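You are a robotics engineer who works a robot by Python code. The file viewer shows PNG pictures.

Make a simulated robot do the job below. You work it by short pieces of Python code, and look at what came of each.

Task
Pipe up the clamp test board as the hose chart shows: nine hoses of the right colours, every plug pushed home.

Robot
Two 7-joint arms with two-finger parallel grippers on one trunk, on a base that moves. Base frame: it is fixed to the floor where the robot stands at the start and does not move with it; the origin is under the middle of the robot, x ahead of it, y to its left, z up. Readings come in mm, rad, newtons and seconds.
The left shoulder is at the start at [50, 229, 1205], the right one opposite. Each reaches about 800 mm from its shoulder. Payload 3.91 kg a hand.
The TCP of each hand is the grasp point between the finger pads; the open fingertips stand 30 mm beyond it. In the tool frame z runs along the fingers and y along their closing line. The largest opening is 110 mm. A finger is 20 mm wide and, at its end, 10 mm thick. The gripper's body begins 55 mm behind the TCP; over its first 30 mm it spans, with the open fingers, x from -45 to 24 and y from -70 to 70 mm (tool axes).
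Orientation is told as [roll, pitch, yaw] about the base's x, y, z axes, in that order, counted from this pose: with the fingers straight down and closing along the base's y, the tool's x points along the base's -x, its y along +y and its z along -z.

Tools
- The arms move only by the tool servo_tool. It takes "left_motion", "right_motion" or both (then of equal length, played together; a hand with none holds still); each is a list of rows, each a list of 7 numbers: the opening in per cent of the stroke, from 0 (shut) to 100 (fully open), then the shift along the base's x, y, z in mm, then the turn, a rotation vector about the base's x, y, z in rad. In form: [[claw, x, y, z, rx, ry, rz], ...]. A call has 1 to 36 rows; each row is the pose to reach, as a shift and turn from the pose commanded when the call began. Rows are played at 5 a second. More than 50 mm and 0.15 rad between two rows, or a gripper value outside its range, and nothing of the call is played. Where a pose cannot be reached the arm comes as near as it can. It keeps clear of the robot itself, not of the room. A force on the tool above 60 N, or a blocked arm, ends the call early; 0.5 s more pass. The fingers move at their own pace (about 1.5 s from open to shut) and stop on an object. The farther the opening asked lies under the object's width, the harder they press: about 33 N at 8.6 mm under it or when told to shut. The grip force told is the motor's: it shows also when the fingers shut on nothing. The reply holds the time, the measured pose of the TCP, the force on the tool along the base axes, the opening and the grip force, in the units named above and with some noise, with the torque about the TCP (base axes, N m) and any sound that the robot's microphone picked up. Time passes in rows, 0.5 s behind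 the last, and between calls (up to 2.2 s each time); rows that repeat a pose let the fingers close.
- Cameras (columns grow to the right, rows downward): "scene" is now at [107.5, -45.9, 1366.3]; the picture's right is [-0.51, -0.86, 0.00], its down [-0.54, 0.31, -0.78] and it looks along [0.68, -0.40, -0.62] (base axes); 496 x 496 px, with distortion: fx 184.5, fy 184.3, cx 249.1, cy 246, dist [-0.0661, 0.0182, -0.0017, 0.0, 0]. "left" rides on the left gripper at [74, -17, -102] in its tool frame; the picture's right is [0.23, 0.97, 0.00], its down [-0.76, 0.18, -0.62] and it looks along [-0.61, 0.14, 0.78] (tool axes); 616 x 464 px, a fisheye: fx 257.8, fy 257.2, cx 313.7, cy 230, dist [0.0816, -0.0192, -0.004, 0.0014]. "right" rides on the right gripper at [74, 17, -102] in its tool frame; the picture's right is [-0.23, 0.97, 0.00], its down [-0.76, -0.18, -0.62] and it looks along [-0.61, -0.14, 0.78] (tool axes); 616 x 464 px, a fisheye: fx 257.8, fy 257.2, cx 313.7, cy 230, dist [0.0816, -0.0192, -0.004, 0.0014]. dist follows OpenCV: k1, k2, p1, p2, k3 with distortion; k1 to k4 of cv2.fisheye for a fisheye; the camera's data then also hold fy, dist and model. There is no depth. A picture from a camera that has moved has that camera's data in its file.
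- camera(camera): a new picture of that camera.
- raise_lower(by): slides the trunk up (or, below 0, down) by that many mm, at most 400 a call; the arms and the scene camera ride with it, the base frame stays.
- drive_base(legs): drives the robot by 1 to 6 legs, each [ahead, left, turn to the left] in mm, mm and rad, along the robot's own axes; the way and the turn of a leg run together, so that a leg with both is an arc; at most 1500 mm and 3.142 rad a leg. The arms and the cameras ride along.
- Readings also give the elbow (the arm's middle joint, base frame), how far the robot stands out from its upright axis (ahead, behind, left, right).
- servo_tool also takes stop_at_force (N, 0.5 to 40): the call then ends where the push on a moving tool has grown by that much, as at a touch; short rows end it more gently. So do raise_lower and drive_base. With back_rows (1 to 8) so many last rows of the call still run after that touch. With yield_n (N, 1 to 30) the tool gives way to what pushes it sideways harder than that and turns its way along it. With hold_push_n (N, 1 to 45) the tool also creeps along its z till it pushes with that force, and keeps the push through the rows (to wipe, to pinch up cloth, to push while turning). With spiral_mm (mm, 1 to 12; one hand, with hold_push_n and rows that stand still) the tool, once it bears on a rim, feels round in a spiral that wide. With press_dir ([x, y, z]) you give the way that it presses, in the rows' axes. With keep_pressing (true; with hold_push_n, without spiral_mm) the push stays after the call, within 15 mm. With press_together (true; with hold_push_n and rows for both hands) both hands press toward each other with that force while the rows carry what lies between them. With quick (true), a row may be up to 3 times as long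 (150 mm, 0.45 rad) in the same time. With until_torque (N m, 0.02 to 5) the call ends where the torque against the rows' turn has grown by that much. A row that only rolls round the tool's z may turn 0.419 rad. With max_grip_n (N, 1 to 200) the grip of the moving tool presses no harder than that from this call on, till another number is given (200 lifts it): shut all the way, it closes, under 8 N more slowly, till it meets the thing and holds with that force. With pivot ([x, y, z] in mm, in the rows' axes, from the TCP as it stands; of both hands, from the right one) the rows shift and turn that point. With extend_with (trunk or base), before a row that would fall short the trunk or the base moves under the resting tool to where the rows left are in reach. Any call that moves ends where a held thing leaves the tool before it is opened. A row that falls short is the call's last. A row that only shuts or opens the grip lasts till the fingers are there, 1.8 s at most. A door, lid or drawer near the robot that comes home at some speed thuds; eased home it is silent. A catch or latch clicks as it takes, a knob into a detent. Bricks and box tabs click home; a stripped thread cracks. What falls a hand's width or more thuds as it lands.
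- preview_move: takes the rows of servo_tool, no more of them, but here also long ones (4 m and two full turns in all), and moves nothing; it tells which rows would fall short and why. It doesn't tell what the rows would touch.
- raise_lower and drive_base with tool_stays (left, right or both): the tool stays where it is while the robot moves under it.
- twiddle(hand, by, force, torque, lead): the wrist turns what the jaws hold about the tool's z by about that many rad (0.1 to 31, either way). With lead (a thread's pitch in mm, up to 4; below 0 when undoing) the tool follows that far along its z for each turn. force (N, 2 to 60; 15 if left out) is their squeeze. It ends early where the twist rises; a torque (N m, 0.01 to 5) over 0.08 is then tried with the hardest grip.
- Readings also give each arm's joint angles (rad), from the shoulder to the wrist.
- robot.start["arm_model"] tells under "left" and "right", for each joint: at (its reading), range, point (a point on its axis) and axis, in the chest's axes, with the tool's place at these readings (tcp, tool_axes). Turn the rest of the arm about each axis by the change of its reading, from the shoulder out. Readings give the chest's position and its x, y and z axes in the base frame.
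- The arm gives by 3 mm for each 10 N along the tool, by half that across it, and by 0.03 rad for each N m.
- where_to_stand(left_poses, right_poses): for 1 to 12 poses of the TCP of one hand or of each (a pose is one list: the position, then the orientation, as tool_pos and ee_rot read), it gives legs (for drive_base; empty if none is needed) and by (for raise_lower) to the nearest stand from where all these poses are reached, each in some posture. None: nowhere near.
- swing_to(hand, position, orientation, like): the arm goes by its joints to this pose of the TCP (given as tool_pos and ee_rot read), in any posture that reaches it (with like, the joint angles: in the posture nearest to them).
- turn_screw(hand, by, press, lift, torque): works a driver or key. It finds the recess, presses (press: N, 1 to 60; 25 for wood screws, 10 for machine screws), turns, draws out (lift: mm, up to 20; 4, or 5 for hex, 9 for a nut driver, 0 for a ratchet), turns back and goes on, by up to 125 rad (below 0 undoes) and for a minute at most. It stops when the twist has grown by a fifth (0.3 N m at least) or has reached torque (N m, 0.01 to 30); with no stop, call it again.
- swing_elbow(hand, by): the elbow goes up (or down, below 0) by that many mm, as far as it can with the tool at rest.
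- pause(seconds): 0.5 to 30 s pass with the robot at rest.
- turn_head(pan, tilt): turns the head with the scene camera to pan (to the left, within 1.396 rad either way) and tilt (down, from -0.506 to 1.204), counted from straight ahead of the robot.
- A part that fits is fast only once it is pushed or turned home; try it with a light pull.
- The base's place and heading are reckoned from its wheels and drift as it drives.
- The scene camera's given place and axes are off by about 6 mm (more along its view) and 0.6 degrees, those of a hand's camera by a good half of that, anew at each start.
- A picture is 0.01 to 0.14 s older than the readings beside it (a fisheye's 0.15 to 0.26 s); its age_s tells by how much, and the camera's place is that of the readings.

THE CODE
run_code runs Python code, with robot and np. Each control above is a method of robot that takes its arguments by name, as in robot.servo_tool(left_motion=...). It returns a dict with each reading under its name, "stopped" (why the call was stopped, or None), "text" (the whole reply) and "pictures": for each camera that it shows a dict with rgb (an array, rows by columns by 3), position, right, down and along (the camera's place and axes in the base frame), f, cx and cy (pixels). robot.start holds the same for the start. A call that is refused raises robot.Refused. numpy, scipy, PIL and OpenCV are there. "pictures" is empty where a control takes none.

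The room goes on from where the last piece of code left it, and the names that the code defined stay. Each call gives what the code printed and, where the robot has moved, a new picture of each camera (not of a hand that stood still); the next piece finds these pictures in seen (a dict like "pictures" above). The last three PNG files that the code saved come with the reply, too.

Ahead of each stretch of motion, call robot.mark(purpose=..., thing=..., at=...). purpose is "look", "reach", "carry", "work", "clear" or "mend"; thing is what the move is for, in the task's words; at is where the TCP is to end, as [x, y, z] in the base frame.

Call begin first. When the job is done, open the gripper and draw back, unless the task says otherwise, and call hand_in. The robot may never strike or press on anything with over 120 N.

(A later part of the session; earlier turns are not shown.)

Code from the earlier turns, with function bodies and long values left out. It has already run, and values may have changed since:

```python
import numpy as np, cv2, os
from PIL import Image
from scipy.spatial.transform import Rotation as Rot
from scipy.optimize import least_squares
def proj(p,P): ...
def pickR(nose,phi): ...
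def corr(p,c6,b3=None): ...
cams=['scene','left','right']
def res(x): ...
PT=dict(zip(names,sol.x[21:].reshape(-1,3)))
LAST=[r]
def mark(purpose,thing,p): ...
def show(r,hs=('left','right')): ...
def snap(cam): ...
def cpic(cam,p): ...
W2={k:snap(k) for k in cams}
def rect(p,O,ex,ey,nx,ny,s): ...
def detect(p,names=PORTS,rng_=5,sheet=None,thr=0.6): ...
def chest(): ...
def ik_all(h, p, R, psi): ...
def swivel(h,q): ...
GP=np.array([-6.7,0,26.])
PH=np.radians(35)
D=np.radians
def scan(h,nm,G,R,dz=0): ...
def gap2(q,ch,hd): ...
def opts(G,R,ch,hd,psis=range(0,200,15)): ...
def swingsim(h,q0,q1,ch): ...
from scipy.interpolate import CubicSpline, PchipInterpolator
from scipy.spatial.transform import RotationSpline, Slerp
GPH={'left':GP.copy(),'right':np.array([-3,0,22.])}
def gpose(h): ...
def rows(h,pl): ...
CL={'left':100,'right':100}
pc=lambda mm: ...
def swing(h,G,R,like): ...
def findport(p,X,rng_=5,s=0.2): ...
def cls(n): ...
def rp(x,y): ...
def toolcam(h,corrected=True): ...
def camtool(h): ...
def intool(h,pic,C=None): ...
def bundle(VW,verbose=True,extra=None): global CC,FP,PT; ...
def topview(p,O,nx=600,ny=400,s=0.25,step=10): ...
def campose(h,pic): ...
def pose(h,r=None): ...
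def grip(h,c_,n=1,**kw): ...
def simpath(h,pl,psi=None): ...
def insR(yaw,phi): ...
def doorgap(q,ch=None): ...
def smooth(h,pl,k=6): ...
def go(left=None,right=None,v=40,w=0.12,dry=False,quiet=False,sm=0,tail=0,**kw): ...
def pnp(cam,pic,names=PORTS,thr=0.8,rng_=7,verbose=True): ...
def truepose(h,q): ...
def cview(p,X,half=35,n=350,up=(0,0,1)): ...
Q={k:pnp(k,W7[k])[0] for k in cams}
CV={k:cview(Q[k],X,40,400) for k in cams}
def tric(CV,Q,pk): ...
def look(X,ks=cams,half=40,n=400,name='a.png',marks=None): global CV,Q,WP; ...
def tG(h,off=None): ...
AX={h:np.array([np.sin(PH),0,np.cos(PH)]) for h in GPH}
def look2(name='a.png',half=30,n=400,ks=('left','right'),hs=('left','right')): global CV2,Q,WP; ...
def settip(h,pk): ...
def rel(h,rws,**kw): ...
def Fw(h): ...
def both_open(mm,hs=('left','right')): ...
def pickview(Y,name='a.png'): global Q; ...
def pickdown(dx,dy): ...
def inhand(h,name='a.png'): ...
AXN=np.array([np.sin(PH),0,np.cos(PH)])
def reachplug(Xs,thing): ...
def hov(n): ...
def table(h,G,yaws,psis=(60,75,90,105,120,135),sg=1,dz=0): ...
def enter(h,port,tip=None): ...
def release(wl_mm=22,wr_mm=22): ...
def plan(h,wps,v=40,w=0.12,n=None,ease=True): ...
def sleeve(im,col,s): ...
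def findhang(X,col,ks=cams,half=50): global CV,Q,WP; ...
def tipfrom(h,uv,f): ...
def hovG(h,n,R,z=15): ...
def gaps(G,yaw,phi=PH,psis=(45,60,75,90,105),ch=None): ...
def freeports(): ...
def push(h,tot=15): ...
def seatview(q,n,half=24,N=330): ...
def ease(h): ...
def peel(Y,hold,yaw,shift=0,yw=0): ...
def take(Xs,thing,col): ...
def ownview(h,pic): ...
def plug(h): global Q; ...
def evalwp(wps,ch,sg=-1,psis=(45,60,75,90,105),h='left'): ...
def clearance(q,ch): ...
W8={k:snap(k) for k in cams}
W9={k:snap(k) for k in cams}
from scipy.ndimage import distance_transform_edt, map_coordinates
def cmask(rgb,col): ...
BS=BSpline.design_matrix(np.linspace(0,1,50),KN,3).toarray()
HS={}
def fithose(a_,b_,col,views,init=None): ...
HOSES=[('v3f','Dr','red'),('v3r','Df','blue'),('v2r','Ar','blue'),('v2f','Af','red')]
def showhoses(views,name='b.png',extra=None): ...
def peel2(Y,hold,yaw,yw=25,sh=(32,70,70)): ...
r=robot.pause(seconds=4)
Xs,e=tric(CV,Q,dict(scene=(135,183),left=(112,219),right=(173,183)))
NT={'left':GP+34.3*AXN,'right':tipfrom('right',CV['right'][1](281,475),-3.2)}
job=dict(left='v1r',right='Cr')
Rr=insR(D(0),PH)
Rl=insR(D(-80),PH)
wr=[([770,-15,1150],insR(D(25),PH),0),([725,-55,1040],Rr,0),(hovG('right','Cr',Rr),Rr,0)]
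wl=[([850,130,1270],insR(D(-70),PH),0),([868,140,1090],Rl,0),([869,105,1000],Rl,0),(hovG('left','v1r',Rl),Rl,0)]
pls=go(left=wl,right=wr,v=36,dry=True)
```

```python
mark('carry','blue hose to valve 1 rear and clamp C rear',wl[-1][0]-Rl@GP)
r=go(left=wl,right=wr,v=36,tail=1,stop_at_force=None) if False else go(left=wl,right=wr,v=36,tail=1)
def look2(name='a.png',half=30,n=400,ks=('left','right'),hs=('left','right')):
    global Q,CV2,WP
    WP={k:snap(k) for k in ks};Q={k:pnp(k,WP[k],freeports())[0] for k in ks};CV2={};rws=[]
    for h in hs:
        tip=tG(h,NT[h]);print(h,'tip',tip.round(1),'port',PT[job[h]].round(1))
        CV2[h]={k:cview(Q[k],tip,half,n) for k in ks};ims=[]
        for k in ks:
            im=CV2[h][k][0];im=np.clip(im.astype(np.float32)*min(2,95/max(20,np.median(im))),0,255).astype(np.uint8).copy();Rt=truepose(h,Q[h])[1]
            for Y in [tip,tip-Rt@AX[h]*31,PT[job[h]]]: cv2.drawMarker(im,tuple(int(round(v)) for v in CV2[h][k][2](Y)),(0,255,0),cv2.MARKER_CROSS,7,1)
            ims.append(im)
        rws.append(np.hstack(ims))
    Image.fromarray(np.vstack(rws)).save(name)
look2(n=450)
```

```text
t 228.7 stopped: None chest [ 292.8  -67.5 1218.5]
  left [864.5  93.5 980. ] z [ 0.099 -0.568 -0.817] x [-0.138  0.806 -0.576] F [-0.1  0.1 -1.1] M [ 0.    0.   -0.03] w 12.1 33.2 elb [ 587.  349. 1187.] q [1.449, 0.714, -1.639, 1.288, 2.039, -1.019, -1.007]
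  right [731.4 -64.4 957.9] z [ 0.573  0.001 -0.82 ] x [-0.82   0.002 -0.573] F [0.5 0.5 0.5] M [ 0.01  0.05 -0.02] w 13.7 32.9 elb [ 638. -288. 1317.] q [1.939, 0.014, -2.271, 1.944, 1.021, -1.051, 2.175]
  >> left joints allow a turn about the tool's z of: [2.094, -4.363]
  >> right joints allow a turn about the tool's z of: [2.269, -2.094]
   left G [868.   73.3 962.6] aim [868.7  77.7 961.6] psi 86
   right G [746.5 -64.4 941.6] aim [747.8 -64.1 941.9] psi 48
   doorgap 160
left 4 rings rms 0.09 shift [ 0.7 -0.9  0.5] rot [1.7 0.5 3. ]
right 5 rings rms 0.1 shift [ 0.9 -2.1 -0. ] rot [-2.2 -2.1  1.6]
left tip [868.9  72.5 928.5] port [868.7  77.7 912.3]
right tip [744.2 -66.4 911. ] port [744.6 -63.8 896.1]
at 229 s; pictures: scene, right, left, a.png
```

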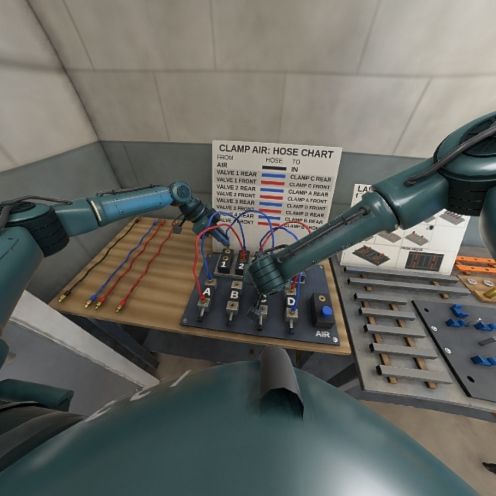

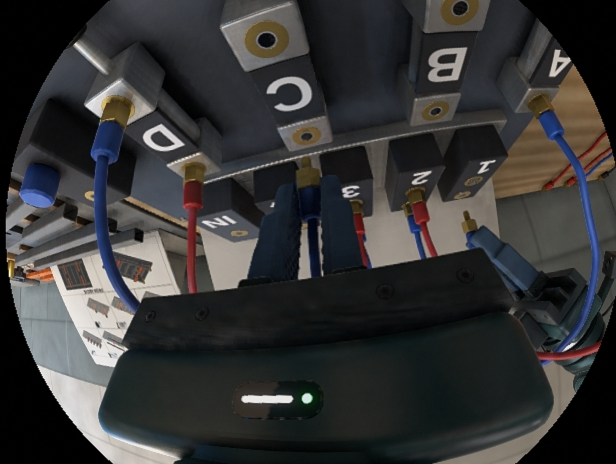

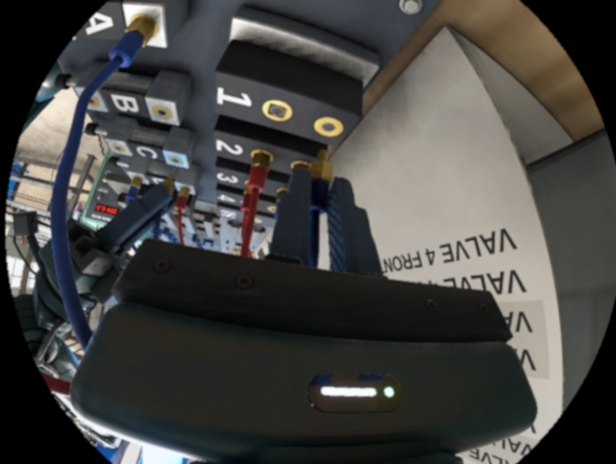

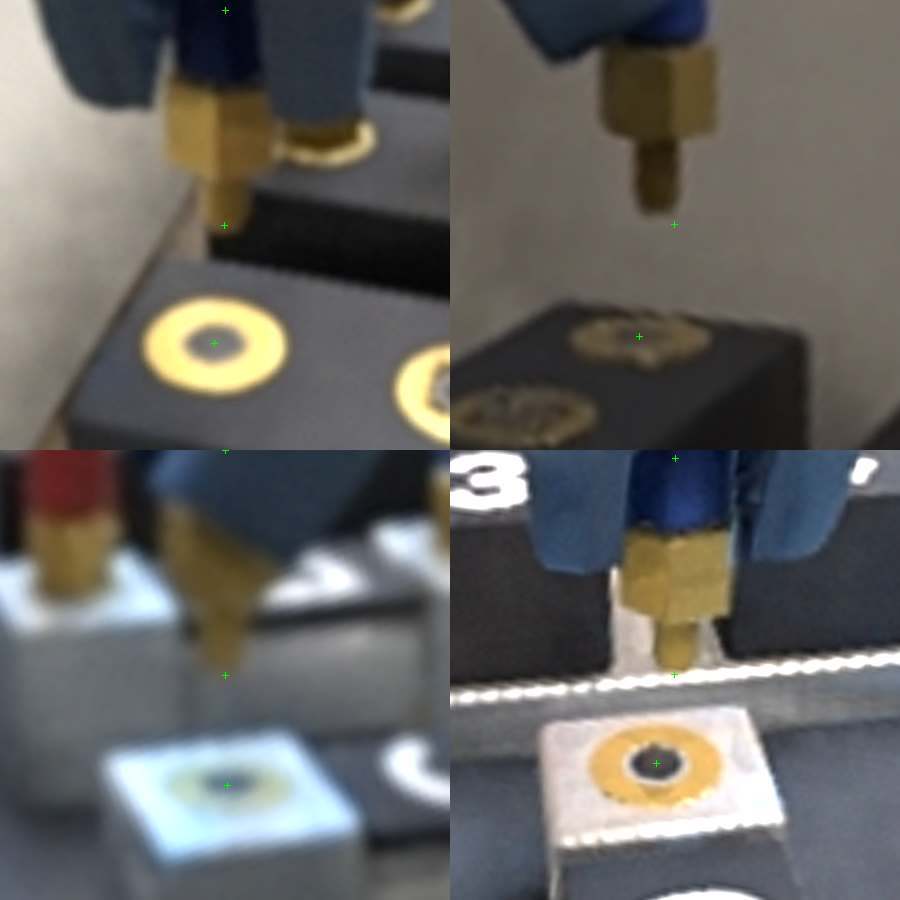

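```python
settip('left',dict(left=(225,234),right=(207,215)))
settip('right',dict(left=(224,225),right=(226,221)))
ims=[np.clip(rect(Q['left'],PT['v1f']+[15,0,0],[0,-1,0],[-1,0,0],450,700,0.09).astype(np.float32)*1.5,0,255).astype(np.uint8)]
ims.append(np.clip(rect(cpic('left',W2['left']),PT['v1f']+[15,0,0],[0,-1,0],[-1,0,0],450,700,0.09).astype(np.float32)*1.2,0,255).astype(np.uint8))
Image.fromarray(np.hstack(ims)).save('a.png')
```

```text
tip [868.2  75.  929.4] [array([0.1, 0.7]), array([ 0.1, -0.4])] in tool [14.6 -0.3 51.9] was [13.   0.  54.1]
tip [744.4 -66.5 911.2] [array([0.1, 0.2]), array([ 0.1, -0.4])] in tool [17.1  0.1 45.4] was [17.3  0.3 45.4]
at 229 s; pictures: a.png
```

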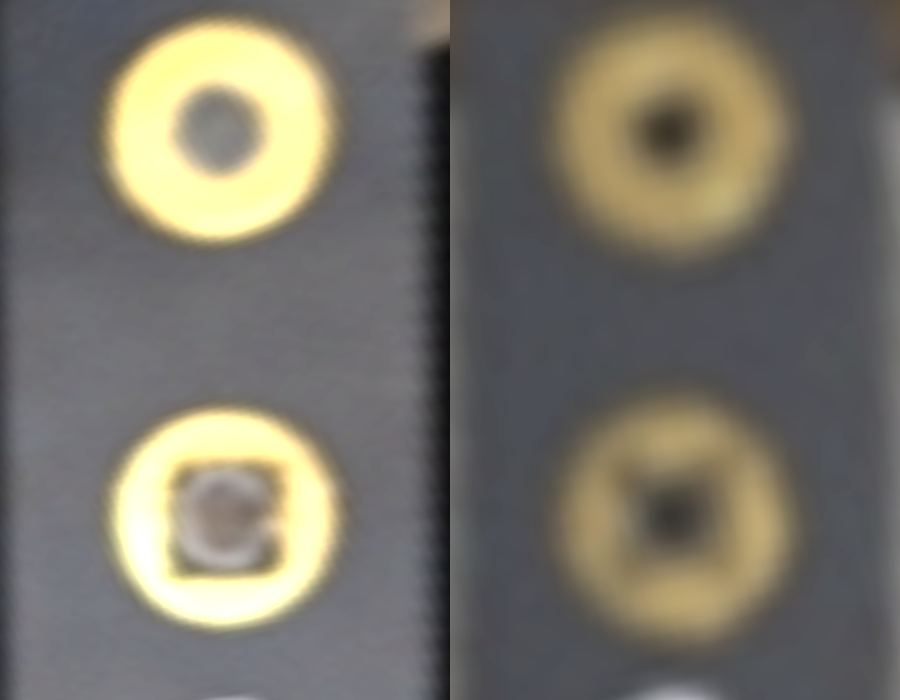

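```python
ok=plug('right');print(ok)
if ok: ok=plug('left');print(ok)
if ok:
    mark('clear','blue hose',[868,150,1000]);release(22,22)
def seats(lst,name='a.png'):
    qq={};ims=[]
    for cam,n in lst:
        if cam not in qq: qq[cam]=pnp(cam,snap(cam),freeports())[0]
        ims.append(seatview(qq[cam],n))
    while len(ims)%4: ims.append(ims[0]*0)
    Image.fromarray(np.vstack([np.hstack(ims[i:i+4]) for i in range(0,len(ims),4)])).save(name)
seats([('right','Cr'),('left','v1r'),('right','v1r'),('right','Df'),('right','Dr'),('right','Ar'),('right','v2f'),('left','v2f')])
```

```text
right 5 rings rms 0.07 shift [ 0.8 -2.1 -0.1] rot [-2.3 -1.6  1.4]
right t 230.3 G [746.9 -61.7 921.9] F [ 0.3 -0.   4.2] w 12.5 | None []
depth by reading 4.7
right 3 rings rms 0.02 shift [ 0.5 -2.1  0.7] rot [ 0.1 -0.  -2. ]
  tip off by [-0.2  0.2 -4.2]
right t 231.7 G [747.5 -61.3 914.6] F [-2.6 -2.8 17.7] w 12.5 | None ['heard: snap']
right t 232.4 G [746.3 -60.3 914.5] F [-2.6  1.4  2.1] w 12.5 | None []
True
left 3 rings rms 0.09 shift [ 0.1 -2.1 -0.5] rot [-0.8  0.4  1.8]
left t 233.9 G [868.9  77.6 940.6] F [-0.6 -1.7  2.7] w 12.1 | None []
depth by reading 5.6
left t 235.4 G [868.1  77.4 933.9] F [-3.9  1.6 20. ] w 12.1 | None ['heard: snap']
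left t 235.9 G [869.   78.2 933.4] F [ 0.4 -1.2  4.1] w 12.1 | None []
True
open 21.9 21.6 None [ 0.2 -0.5 -0.6] [ 0.6  0.2 -1. ]
right 3 rings rms 0.03 shift [ 1.1 -3.1  0.2] rot [-0.5  1.3 -1.4]
left 2 rings rms 0.05 shift [ 0.4 -0.6 -0.1] rot [-0.6  2.6 -0.6]
at 237 s; pictures: scene, right, left, a.png
```

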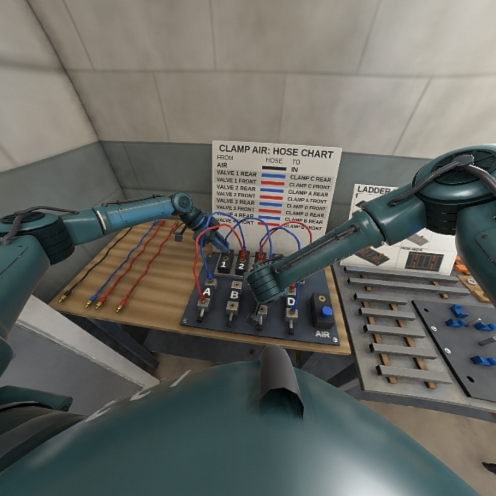

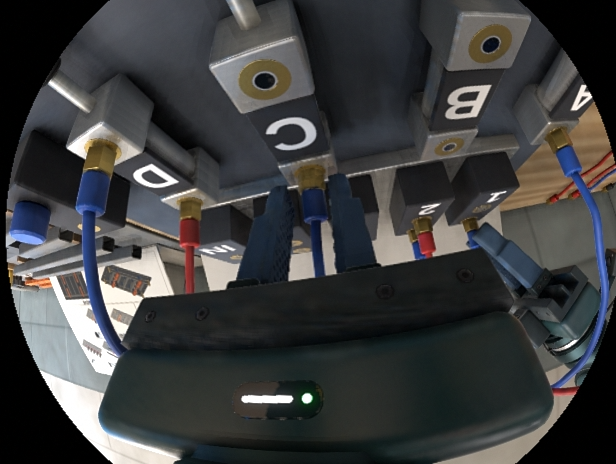

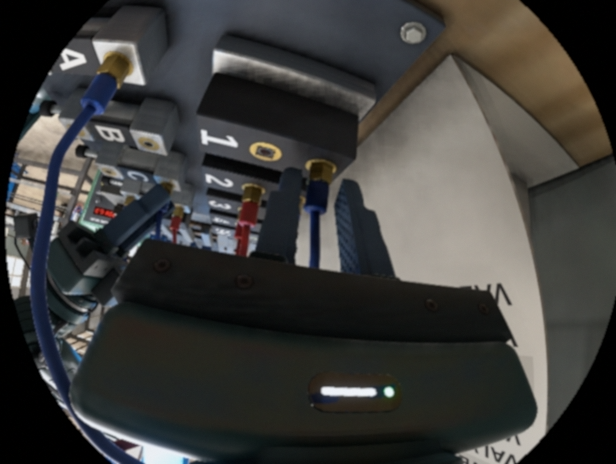

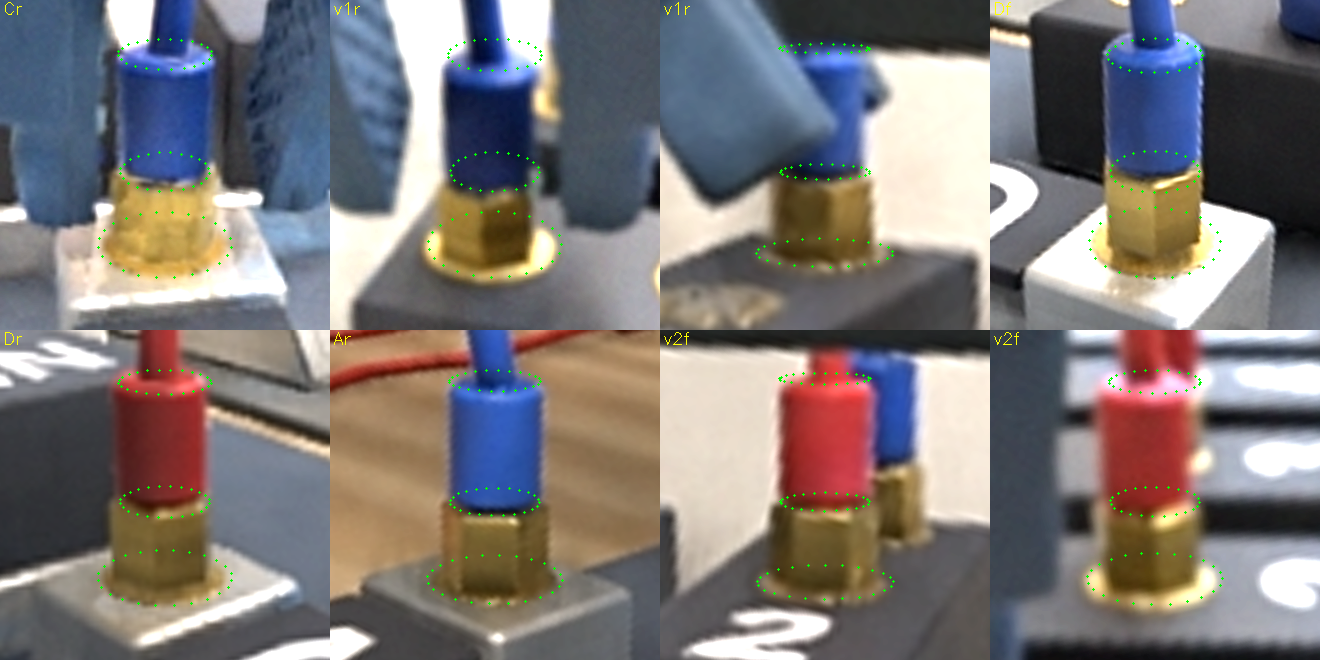

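```python
Gl,Rl=gpose('left');Gr,Rr=gpose('right')
Rk=pickR([-np.cos(D(-9)),-np.sin(D(-9)),0],PH)
wl=[(Gl-Rl[:,2]*45,Rl,pc(22)),([850,190,1010],insR(D(-60),D(25)),pc(22)),([770,330,1000],insR(D(-25),D(-20)),pc(24)),([680,430,940],insR(D(-12),D(-45)),pc(24)),([638,475,900],Rk,pc(24)),([636,477,878],Rk,pc(24))]
wr=[(Gr+[-35,0,35],Rr,pc(22)),([680,-65,1060],insR(D(10),D(30)),pc(40)),([700,-75,1190],insR(D(40),D(30)),pc(50))]
go(left=wl,right=wr,dry=True)
evalwp(wl+[([636,477,854],Rk)],chest(),psis=(40,50,60,75,90))
print(robot.preview_move(left_motion=rows('left',plan('left',wl+[([636,477,850],Rk,pc(22))])))['text'])
```

```text
21 rows every row is in reach
  gaps {60: 108, 75: 99, 90: 93}
   [864. 104. 970.]        -         181( 2.8 -0.8)  163( 2.6 -0.8)  146( 2.3 -0.9)  141( 2.0 -1.1)
   [ 850  190 1010]  165( 2.7 -0.7)  142( 2.5 -0.8)  123( 2.3 -0.8)   99( 2.0 -1.0)   92( 1.8 -1.2)
   [ 770  330 1000]  168( 2.2 -1.4)  148( 2.1 -1.5)  132( 1.9 -1.6)  116( 1.7 -1.7)  110( 1.5 -1.9)
   [680 430 940]        -         125( 1.9 -1.8)  115( 1.8 -1.9)        -               -       
   [638 475 900]  129( 2.0 -1.9)  120( 1.8 -1.9)  113( 1.7 -2.0)        -               -       
   [636 477 878]  133( 1.9 -1.8)  125( 1.8 -1.9)  119( 1.6 -2.0)        -               -       
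   [636 477 854]  142( 1.9 -1.8)  136( 1.8 -1.9)  131( 1.6 -1.9)  127( 1.3 -2.0)        -       
every row is in reach
at 237 s; pictures: scene
```

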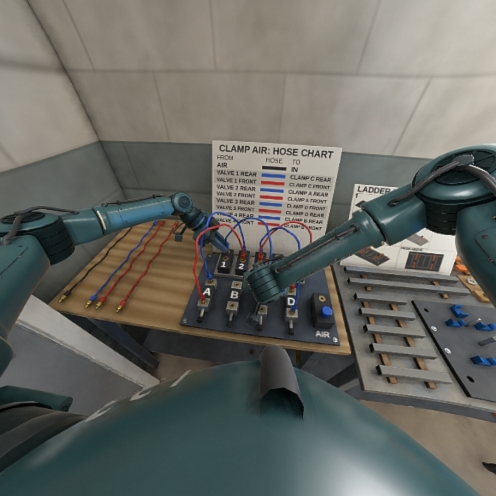

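```python
wl[1]=([875,195,1010],insR(D(-55),D(18)),pc(22))
go(left=wl,right=wr,dry=True)
mark('reach','blue hose plug',np.array([636,477,878])-Rk@GP)
r=go(left=wl,right=wr,tail=1)
pickview(477)
HOSES.append(('v1r','Cr','blue'))
W10={k:snap(k) for k in cams}
vs_=[pnp(k,W10[k],freeports(),verbose=False)[0] for k in ('scene','right')]
for a_,b_,col in HOSES: print(a_,fithose(a_,b_,col,vs_))
showhoses(vs_)
```

```text
21 rows every row is in reach
  gaps {60: 108, 75: 104, 90: 106}
t 241.9 stopped: None chest [ 292.7  -69.3 1222.5]
  left [652.6 473.2 893.9] z [-0.816  0.126 -0.564] x [-0.557  0.085  0.826] F [ 0.3 -0.3  0.7] M [0.02 0.02 0.  ] w 23.5 0.1 elb [ 563.  370. 1156.] q [1.328, 0.785, -2.164, 0.642, 1.775, -1.902, -0.36]
  right [ 688.4  -82.7 1206.9] z [ 0.38   0.322 -0.867] x [-0.663 -0.558 -0.499] F [-0.3 -1.4 -0.1] M [0.01 0.02 0.01] w 49.9 0.1 elb [ 560. -440. 1391.] q [2.244, 0.545, -1.756, 2.072, 1.77, -1.096, 0.857]
  >> left joints allow a turn about the tool's z of: [2.618, -3.316]
  >> right joints allow a turn about the tool's z of: [2.793, -3.84]
   left G [635.1 475.9 873.7] aim [636 477 878] psi 50
   right G [ 698.8  -74.  1189.4] aim [ 700  -75 1190] psi 67
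   doorgap 133
v3f 59.84200939212038
v3r 131.64765494697272
v2r 86.3215853508795
v2f 33.76529784237088
v1r 68.97722771841903
at 242 s; pictures: scene, right, left, a.png, b.png
```

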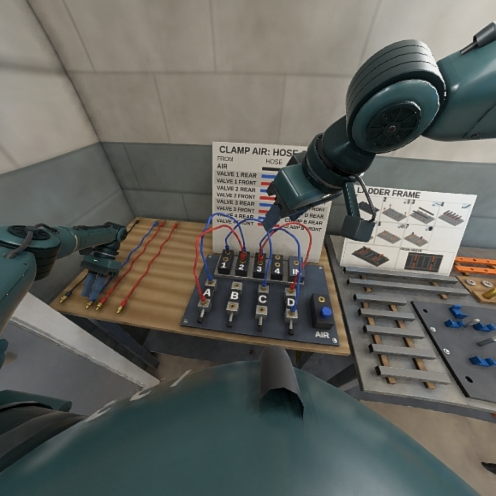

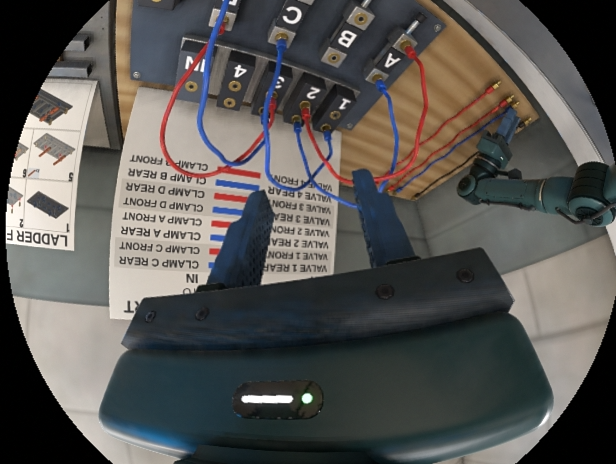

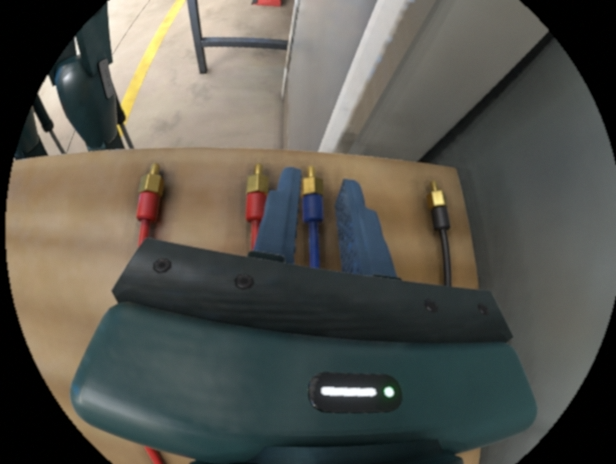

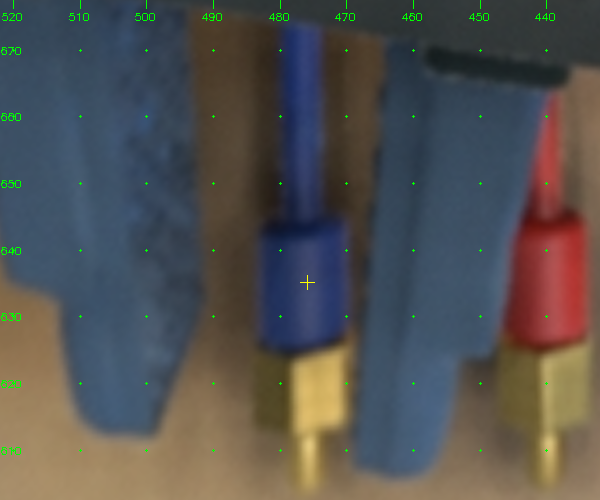

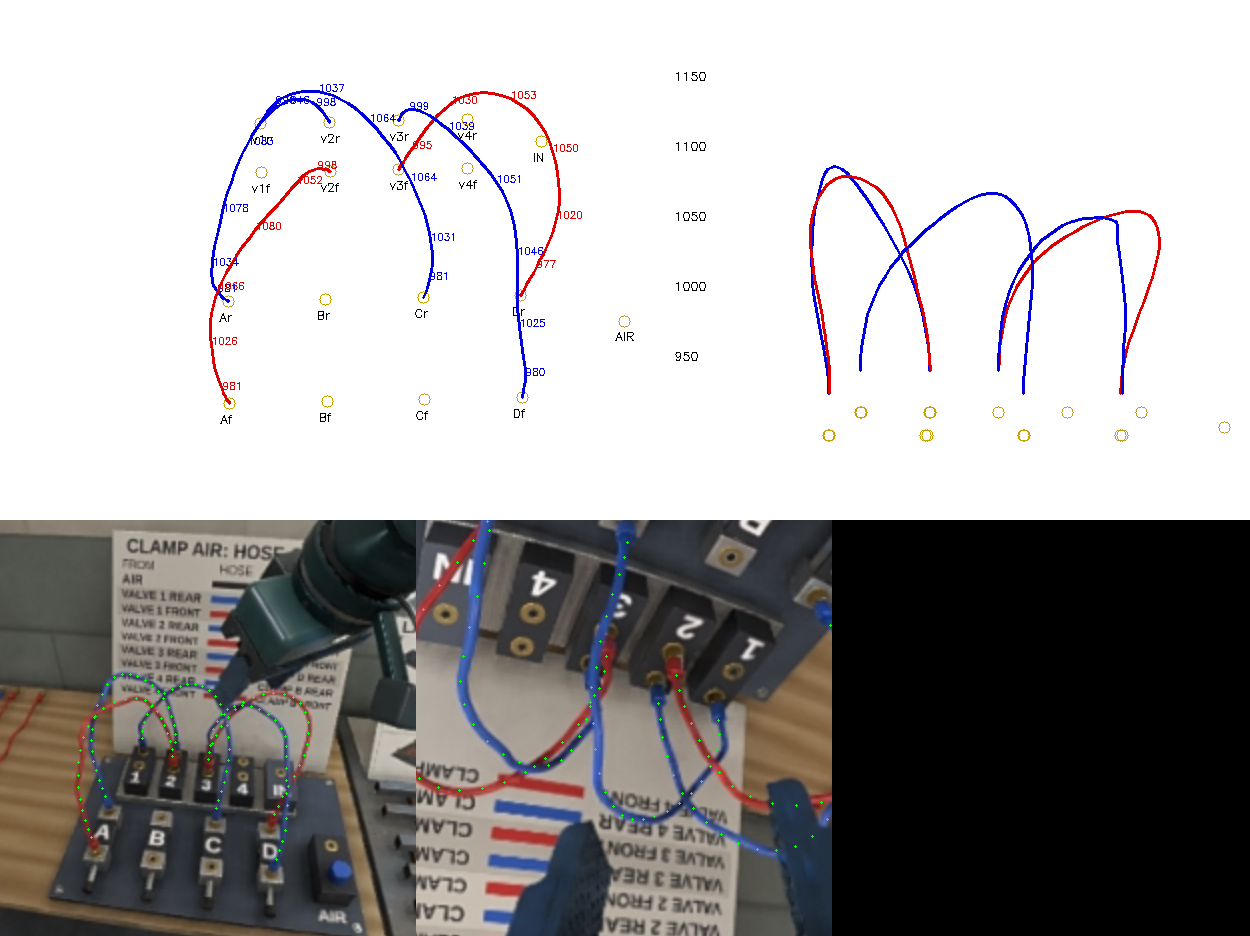

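```python
r=pickdown(0,0.4)
if r['stopped']:
    r=grip('left',0);inhand('left')
    wl=peel2(477,[740,75,1490],-30,yw=28,sh=(40,95,95))
    wr=[([730,-60,1180],insR(D(50),D(32)),pc(50)),([785,-45,1173],insR(D(60),PH),pc(50))]
    evalwp(wl,chest());print(len(plan('left',wl,44,0.13,ease=False)))
vs_=[pnp('scene',W10['scene'],freeports(),verbose=False)[0],pnp('right',WP['right'],freeports(),verbose=False)[0],pnp('right',W10['right'],freeports(),verbose=False)[0],cpic('scene',W8['scene']),cpic('right',W8['right'])]
for a_,b_,col in HOSES[:2]: print(a_,fithose(a_,b_,col,[vs_[0],vs_[2],vs_[3],vs_[4],cpic('left',W9['left'])][:4]+[vs_[1]]))
showhoses(vs_)
```

```text
left t 244.0 G [636.3 477.3 855.9] F [ 0.4 -1.1  1.1] w 23.5 | stopped in row 7 (left hand): the force on the tool changed by as much as was asked; the commanded pose now lies on the row's line, as far along as the tool got []
t 244.5 stopped: None chest [ 292.6  -69.4 1222.5]
  left [653.8 474.6 876.1] z [-0.816  0.126 -0.564] x [-0.558  0.085  0.826] F [ 0.  -0.9  0.6] M [ 0.01 -0.01  0.  ] w 12.3 32.8 elb [ 568.  355. 1139.] q [1.26, 0.737, -2.145, 0.541, 1.777, -1.881, -0.401]
  >> left joints allow a turn about the tool's z of: [2.618, -3.316]
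   [675 437 962]        -         100( 1.9 -1.9)        -               -               -       
   [ 762  382 1080]  139( 2.3 -1.6)  117( 2.1 -1.7)   90( 1.9 -1.8)   82( 1.7 -2.0)        -       
   [ 862  382 1155]  153( 2.3 -1.2)  131( 2.1 -1.3)  111( 1.8 -1.5)   94( 1.6 -1.6)   98( 1.4 -1.8)
   [ 963.  440. 1185.]  166( 2.1 -0.9)  149( 1.8 -1.0)  137( 1.6 -1.1)  131( 1.4 -1.3)  132( 1.1 -1.4)
   [ 958.  435. 1240.]  177( 2.2 -1.0)  162( 1.9 -1.1)  151( 1.7 -1.2)  145( 1.4 -1.3)  145( 1.2 -1.4)
   [ 830  245 1445]        -         199( 2.4 -1.4)  176( 2.2 -1.5)  161( 1.9 -1.6)  156( 1.7 -1.8)
   [ 740   75 1490]        -         229( 2.5 -1.5)  208( 2.2 -1.6)  201( 2.0 -1.8)  209( 1.8 -1.9)
32
v3f 1320.7653144847773
v3r 1675.7738943194058
at 245 s; pictures: scene, left, a.png, b.png
```

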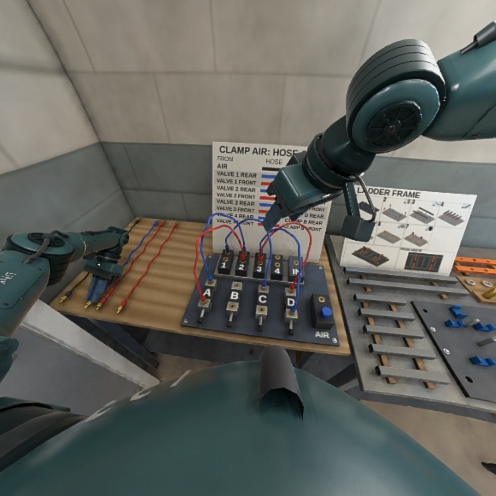

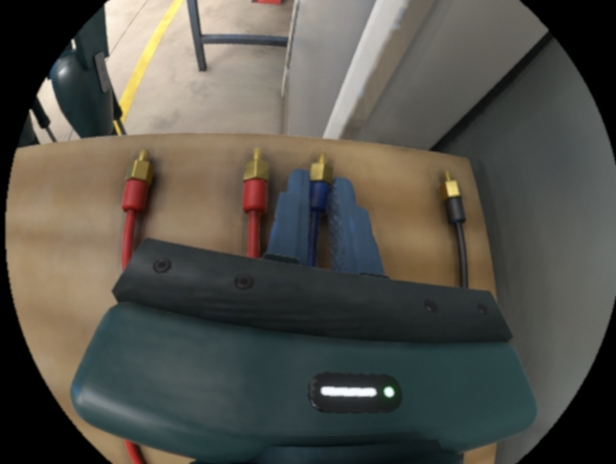

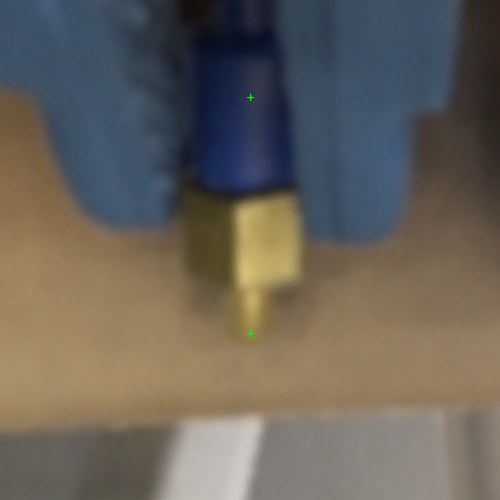

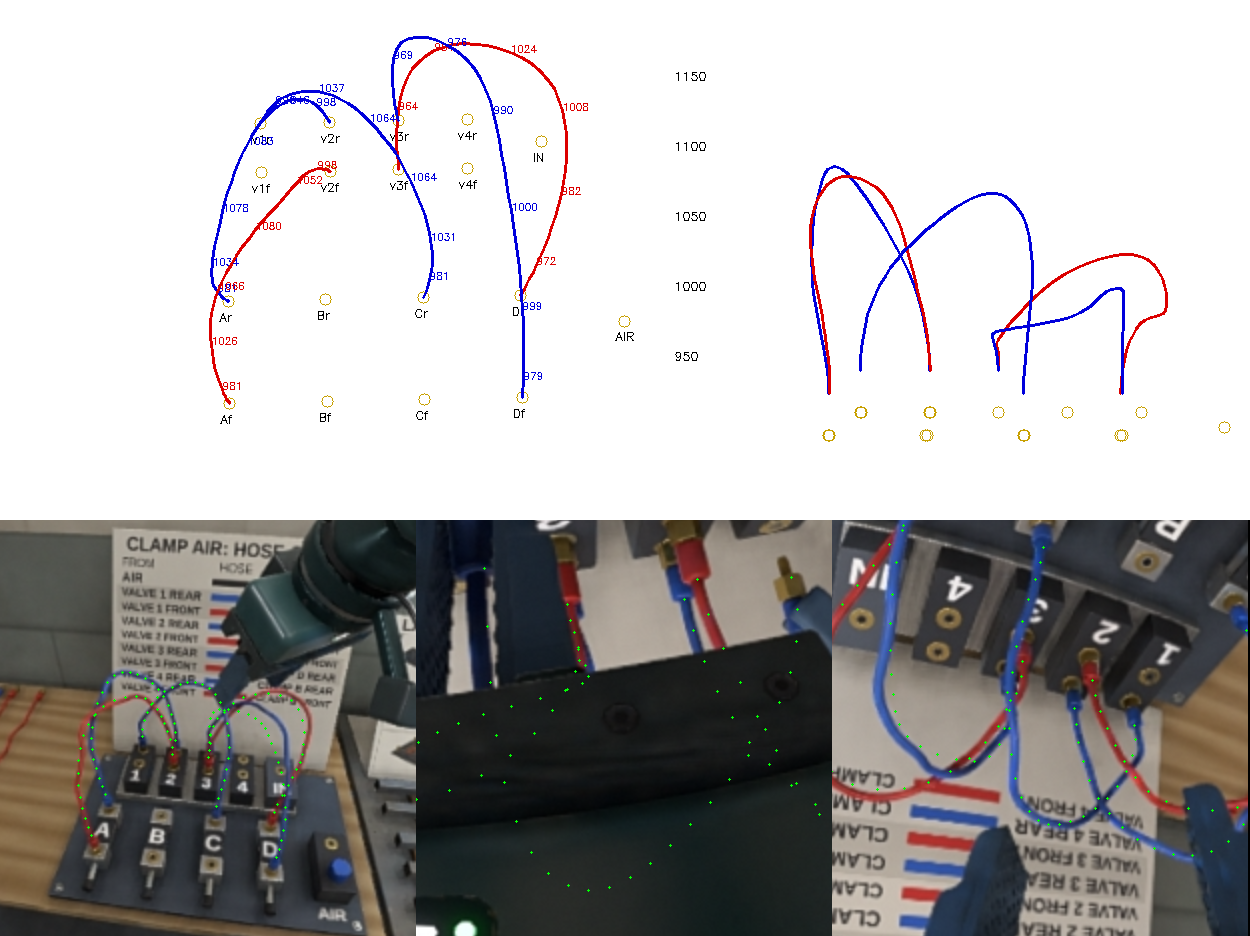

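```python
wl=peel2(477,[740,75,1490],-30,yw=28,sh=(45,115,105))
go(left=wl,right=wr,sm=6,v=46,w=0.138,dry=True)
mark('carry','blue hose',wl[-1][0]-wl[-1][1]@GP)
r=go(left=wl,right=wr,sm=6,v=46,w=0.138)
r=robot.pause(seconds=4);LAST[0]=r;print(r['clock'])
Xs=findhang([835,30,1173],'blue')
def visible(cam,uv):
    if cam=='scene': return (uv[:,0]>0)&(uv[:,0]<495)&(uv[:,1]>0)&(uv[:,1]<495)
    u=uv[:,0] if cam=='right' else 640-uv[:,0];v=uv[:,1]
    return (np.hypot(uv[:,0]-313,uv[:,1]-230)<295)&(v>1)&(v<462)&~((u>95)&(u<560)&(v>298-(u-140)*0.165))
def fithose(a_,b_,col,views,Lh=410,init=None):
    A=PT[a_]+[0,0,30];B=PT[b_]+[0,0,30];dts=[distance_transform_edt(~cmask(v['rgb'],col)) for _,v in views]
    def curve(x): return BS@np.r_[[A,A+[0,0,23]],x.reshape(-1,3),[B+[0,0,23],B]]
    def f(x):
        C=curve(x);o=[]
        for (cam,v),dt in zip(views,dts):
            uv=proj(v,C);d=map_coordinates(dt,[uv[:,1],uv[:,0]],order=1,mode='nearest');o.append(np.where(visible(cam,uv),2*np.log1p(np.minimum(d,14)/2),1.0))
        sg=np.linalg.norm(np.diff(C,axis=0),axis=1)
        return np.r_[np.concatenate(o),(sg-sg.mean())*1.0,(sg.sum()-Lh)*0.3,np.diff(C,2,axis=0).ravel()*1.5]
    best=None;u=(B-A)*[1,1,0];L=np.linalg.norm(u);u/=L;n=np.cross([0,0,1],u);H=np.sqrt(max(900,200**2-(L*.55)**2))
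    for lean in (-.6,-.45,-.3,-.15,0,.15,.3,.45,.6):
        t=np.array([.07,.25,.5,.75,.93]);hh=np.array([.5,.92,1.05,.92,.5])*H
        x0=(A+np.outer(t,B-A)+np.outer(hh,np.array([0,0,np.cos(lean)])+n*np.sin(lean))).ravel()
        s=least_squares(f,x0,diff_step=2e-4,max_nfev=40)
        if best is None or s.cost<best.cost: best=s
    C=HS[(a_,b_)]=curve(best.x);return round(best.cost),round(np.linalg.norm(np.diff(C,axis=0),axis=1).sum())
vv=[('right',Q['right']),('left',Q['left']),('scene',vs_[0]),('right',vs_[2])]
for a_,b_,col in HOSES: print(a_,fithose(a_,b_,col,vv))
showhoses([v for _,v in vv])
```

```text
Traceback (most recent call last):
  File "code96", line 3, in <module>
    go(left=wl,right=wr,sm=6,v=46,w=0.138,dry=True)
    ~~^^^^^^^^^^^^^^^^^^^^^^^^^^^^^^^^^^^^^^^^^^^^^
  File "code33", line 16, in go
    print(len(list(pls.values())[0]),'rows',robot.preview_move(**a_)['text'])
                                            ~~~~~~~~~~~~~~~~~~^^^^^^
Refused: the rows must be a list of 1 to 36 entries
at 245 s; pictures: none, as the robot has not moved
```

```python
wl=peel2(477,[738,68,1490],-24,yw=22,sh=(45,115,105))
wl[4]=wl[4][:3]+(3.5,)
n_=len(plan('left',wl,45,0.138,ease=False));print(n_);assert n_<=31
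go(left=wl,right=wr,sm=6,v=45,w=0.138,dry=True)
evalwp(wl,chest())
```

```text
32
Traceback (most recent call last):
  File "code97", line 4, in <module>
    n_=len(plan('left',wl,45,0.138,ease=False));print(n_);assert n_<=31
                                                                 ^^^^^^
AssertionError
at 245 s; pictures: none, as the robot has not moved
```

```python
def rawplan(h,wps,N,v=44,w=0.13):
    G0,R0_=gpose(h)
    Gs=np.array([G0]+[np.array(x[0],float) for x in wps]);Rs=Rot.from_matrix([R0_]+[x[1] for x in wps]);cs=[CL[h]]+[x[2] for x in wps]
    seg=np.maximum(np.maximum(np.linalg.norm(np.diff(Gs,axis=0),axis=1)/v,(Rs[1:]*Rs[:-1].inv()).magnitude()/w),[x[3] if len(x)>3 else 0.05 for x in wps])
    t=np.r_[0,np.cumsum(seg)];pg=PchipInterpolator(t,Gs);sl=Slerp(t,Rs);out=[]
    for x in np.clip(np.arange(1,N+1)/N*t[-1],0,t[-1]):
        R=sl(x).as_matrix();out.append((pg(x)-R@GPH[h],R,float(np.interp(x,t,cs))))
    return out
def lift(wl,wr,dry=False):
    pls={'left':smooth('left',rawplan('left',wl,31)),'right':smooth('right',rawplan('right',wr,31))}
    P=np.array([x[0] for x in pls['left']]);RR=Rot.from_matrix([x[1] for x in pls['left']])
    print('max step',np.linalg.norm(np.diff(P,axis=0),axis=1).max().round(1),(RR[1:]*RR[:-1].inv()).magnitude().max().round(3))
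    a_={h+'_motion':rows(h,x) for h,x in pls.items()}
    txt=robot.preview_move(**a_)['text']
    g={psi:int(min([min([doorgap(x) for x in ik_all('left',p-chest(),R,D(psi))] or [999]) for p,R,_ in pls['left']])) for psi in (60,75,90)};print(txt,g)
    if dry or 'every row is in reach' not in txt: return None
    r=robot.servo_tool(**a_);LAST[0]=r;CL['left']=wl[-1][2];CL['right']=wr[-1][2];show(r);return r
wl=peel2(477,[738,70,1490],-26,yw=24,sh=(45,115,105))
lift(wl,wr,dry=True)
```

```text
max step 45.4 0.124
every row is in reach {60: 98, 75: 81, 90: 80}
at 245 s; pictures: scene
```

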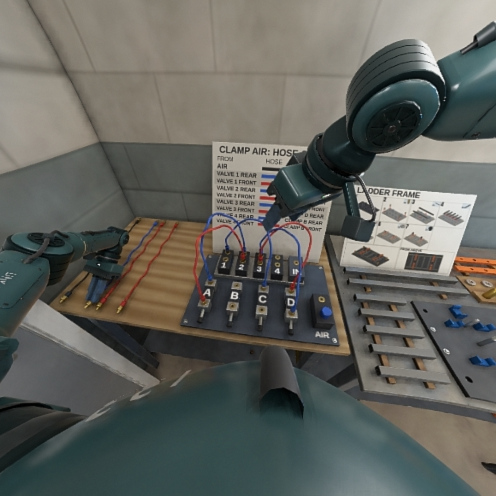

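```python
wl[0]=([682,430,955],insR(D(-6),D(-44)),0);wl[1]=([778,362,1075],insR(D(-2),D(-20)),0)
mark('carry','blue hose',wl[-1][0]-wl[-1][1]@GP)
r=lift(wl,wr)
r=robot.pause(seconds=4);LAST[0]=r;print(r['clock'])
Xs=findhang([838,35,1173],'blue')
def visible(cam,uv):
    if cam=='scene': return (uv[:,0]>0)&(uv[:,0]<495)&(uv[:,1]>0)&(uv[:,1]<495)
    u=uv[:,0] if cam=='right' else 640-uv[:,0];v=uv[:,1]
    return (np.hypot(uv[:,0]-313,uv[:,1]-230)<295)&(v>1)&(v<462)&~((u>95)&(u<560)&(v>298-(u-140)*0.165))
def fithose(a_,b_,col,views,Lh=410):
    A=PT[a_]+[0,0,30];B=PT[b_]+[0,0,30];dts=[distance_transform_edt(~cmask(v['rgb'],col)) for _,v in views]
    def curve(x): return BS@np.r_[[A,A+[0,0,23]],x.reshape(-1,3),[B+[0,0,23],B]]
    def f(x):
        C=curve(x);o=[]
        for (cam,v),dt in zip(views,dts):
            uv=proj(v,C);d=map_coordinates(dt,[uv[:,1],uv[:,0]],order=1,mode='nearest');o.append(np.where(visible(cam,uv),2*np.log1p(np.minimum(d,14)/2),1.0))
        sg=np.linalg.norm(np.diff(C,axis=0),axis=1)
        return np.r_[np.concatenate(o),(sg-sg.mean())*1.0,(sg.sum()-Lh)*0.3,np.diff(C,2,axis=0).ravel()*1.5]
    best=None;u=(B-A)*[1,1,0];L=np.linalg.norm(u);u/=L;n=np.cross([0,0,1],u);H=np.sqrt(max(900,200**2-(L*.55)**2))
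    for lean in (-.6,-.45,-.3,-.15,0,.15,.3,.45,.6):
        t=np.array([.07,.25,.5,.75,.93]);hh=np.array([.5,.92,1.05,.92,.5])*H
        x0=(A+np.outer(t,B-A)+np.outer(hh,np.array([0,0,np.cos(lean)])+n*np.sin(lean))).ravel()
        s=least_squares(f,x0,diff_step=2e-4,max_nfev=40)
        if best is None or s.cost<best.cost: best=s
    C=HS[(a_,b_)]=curve(best.x);return round(best.cost),round(np.linalg.norm(np.diff(C,axis=0),axis=1).sum())
vv=[('right',Q['right']),('left',Q['left']),('scene',vs_[0]),('right',vs_[2])]
for a_,b_,col in HOSES: print(a_,fithose(a_,b_,col,vv))
showhoses([v for _,v in vv])
```

```text
max step 46.1 0.127
every row is in reach {60: 114, 75: 103, 90: 101}
t 252.1 stopped: None chest [ 292.7  -69.5 1222.8]
  left [ 720.8   77.8 1507.9] z [ 0.512 -0.25  -0.822] x [-0.737  0.364 -0.57 ] F [-0.1 -0.4 -1.3] M [0.06 0.05 0.04] w 12.2 32.7 elb [ 503.  301. 1449.] q [2.52, 0.527, -1.471, 1.216, 1.988, -1.78, 0.424]
  right [ 778.7  -58.2 1187.7] z [ 0.288  0.494 -0.82 ] x [-0.412 -0.709 -0.572] F [0.5 0.2 1.4] M [ 0.01 -0.   -0.01] w 49.9 0.1 elb [ 603. -429. 1336.] q [1.991, 0.503, -1.709, 1.744, 1.826, -0.977, 0.208]
  >> left joints allow a turn about the tool's z of: [3.491, -2.793]
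  >> right joints allow a turn about the tool's z of: [3.316, -3.142]
257.6
['left', 'right'] [ 831.    20.3 1171.4] [array([-0.,  0.]), array([ 0.1, -0.1])]
v3f (231, 401)
v3r (178, 406)
v2r (105, 400)
v2f (66, 400)
v1r (108, 401)
at 258 s; pictures: scene, right, left, a.png, b.png
```

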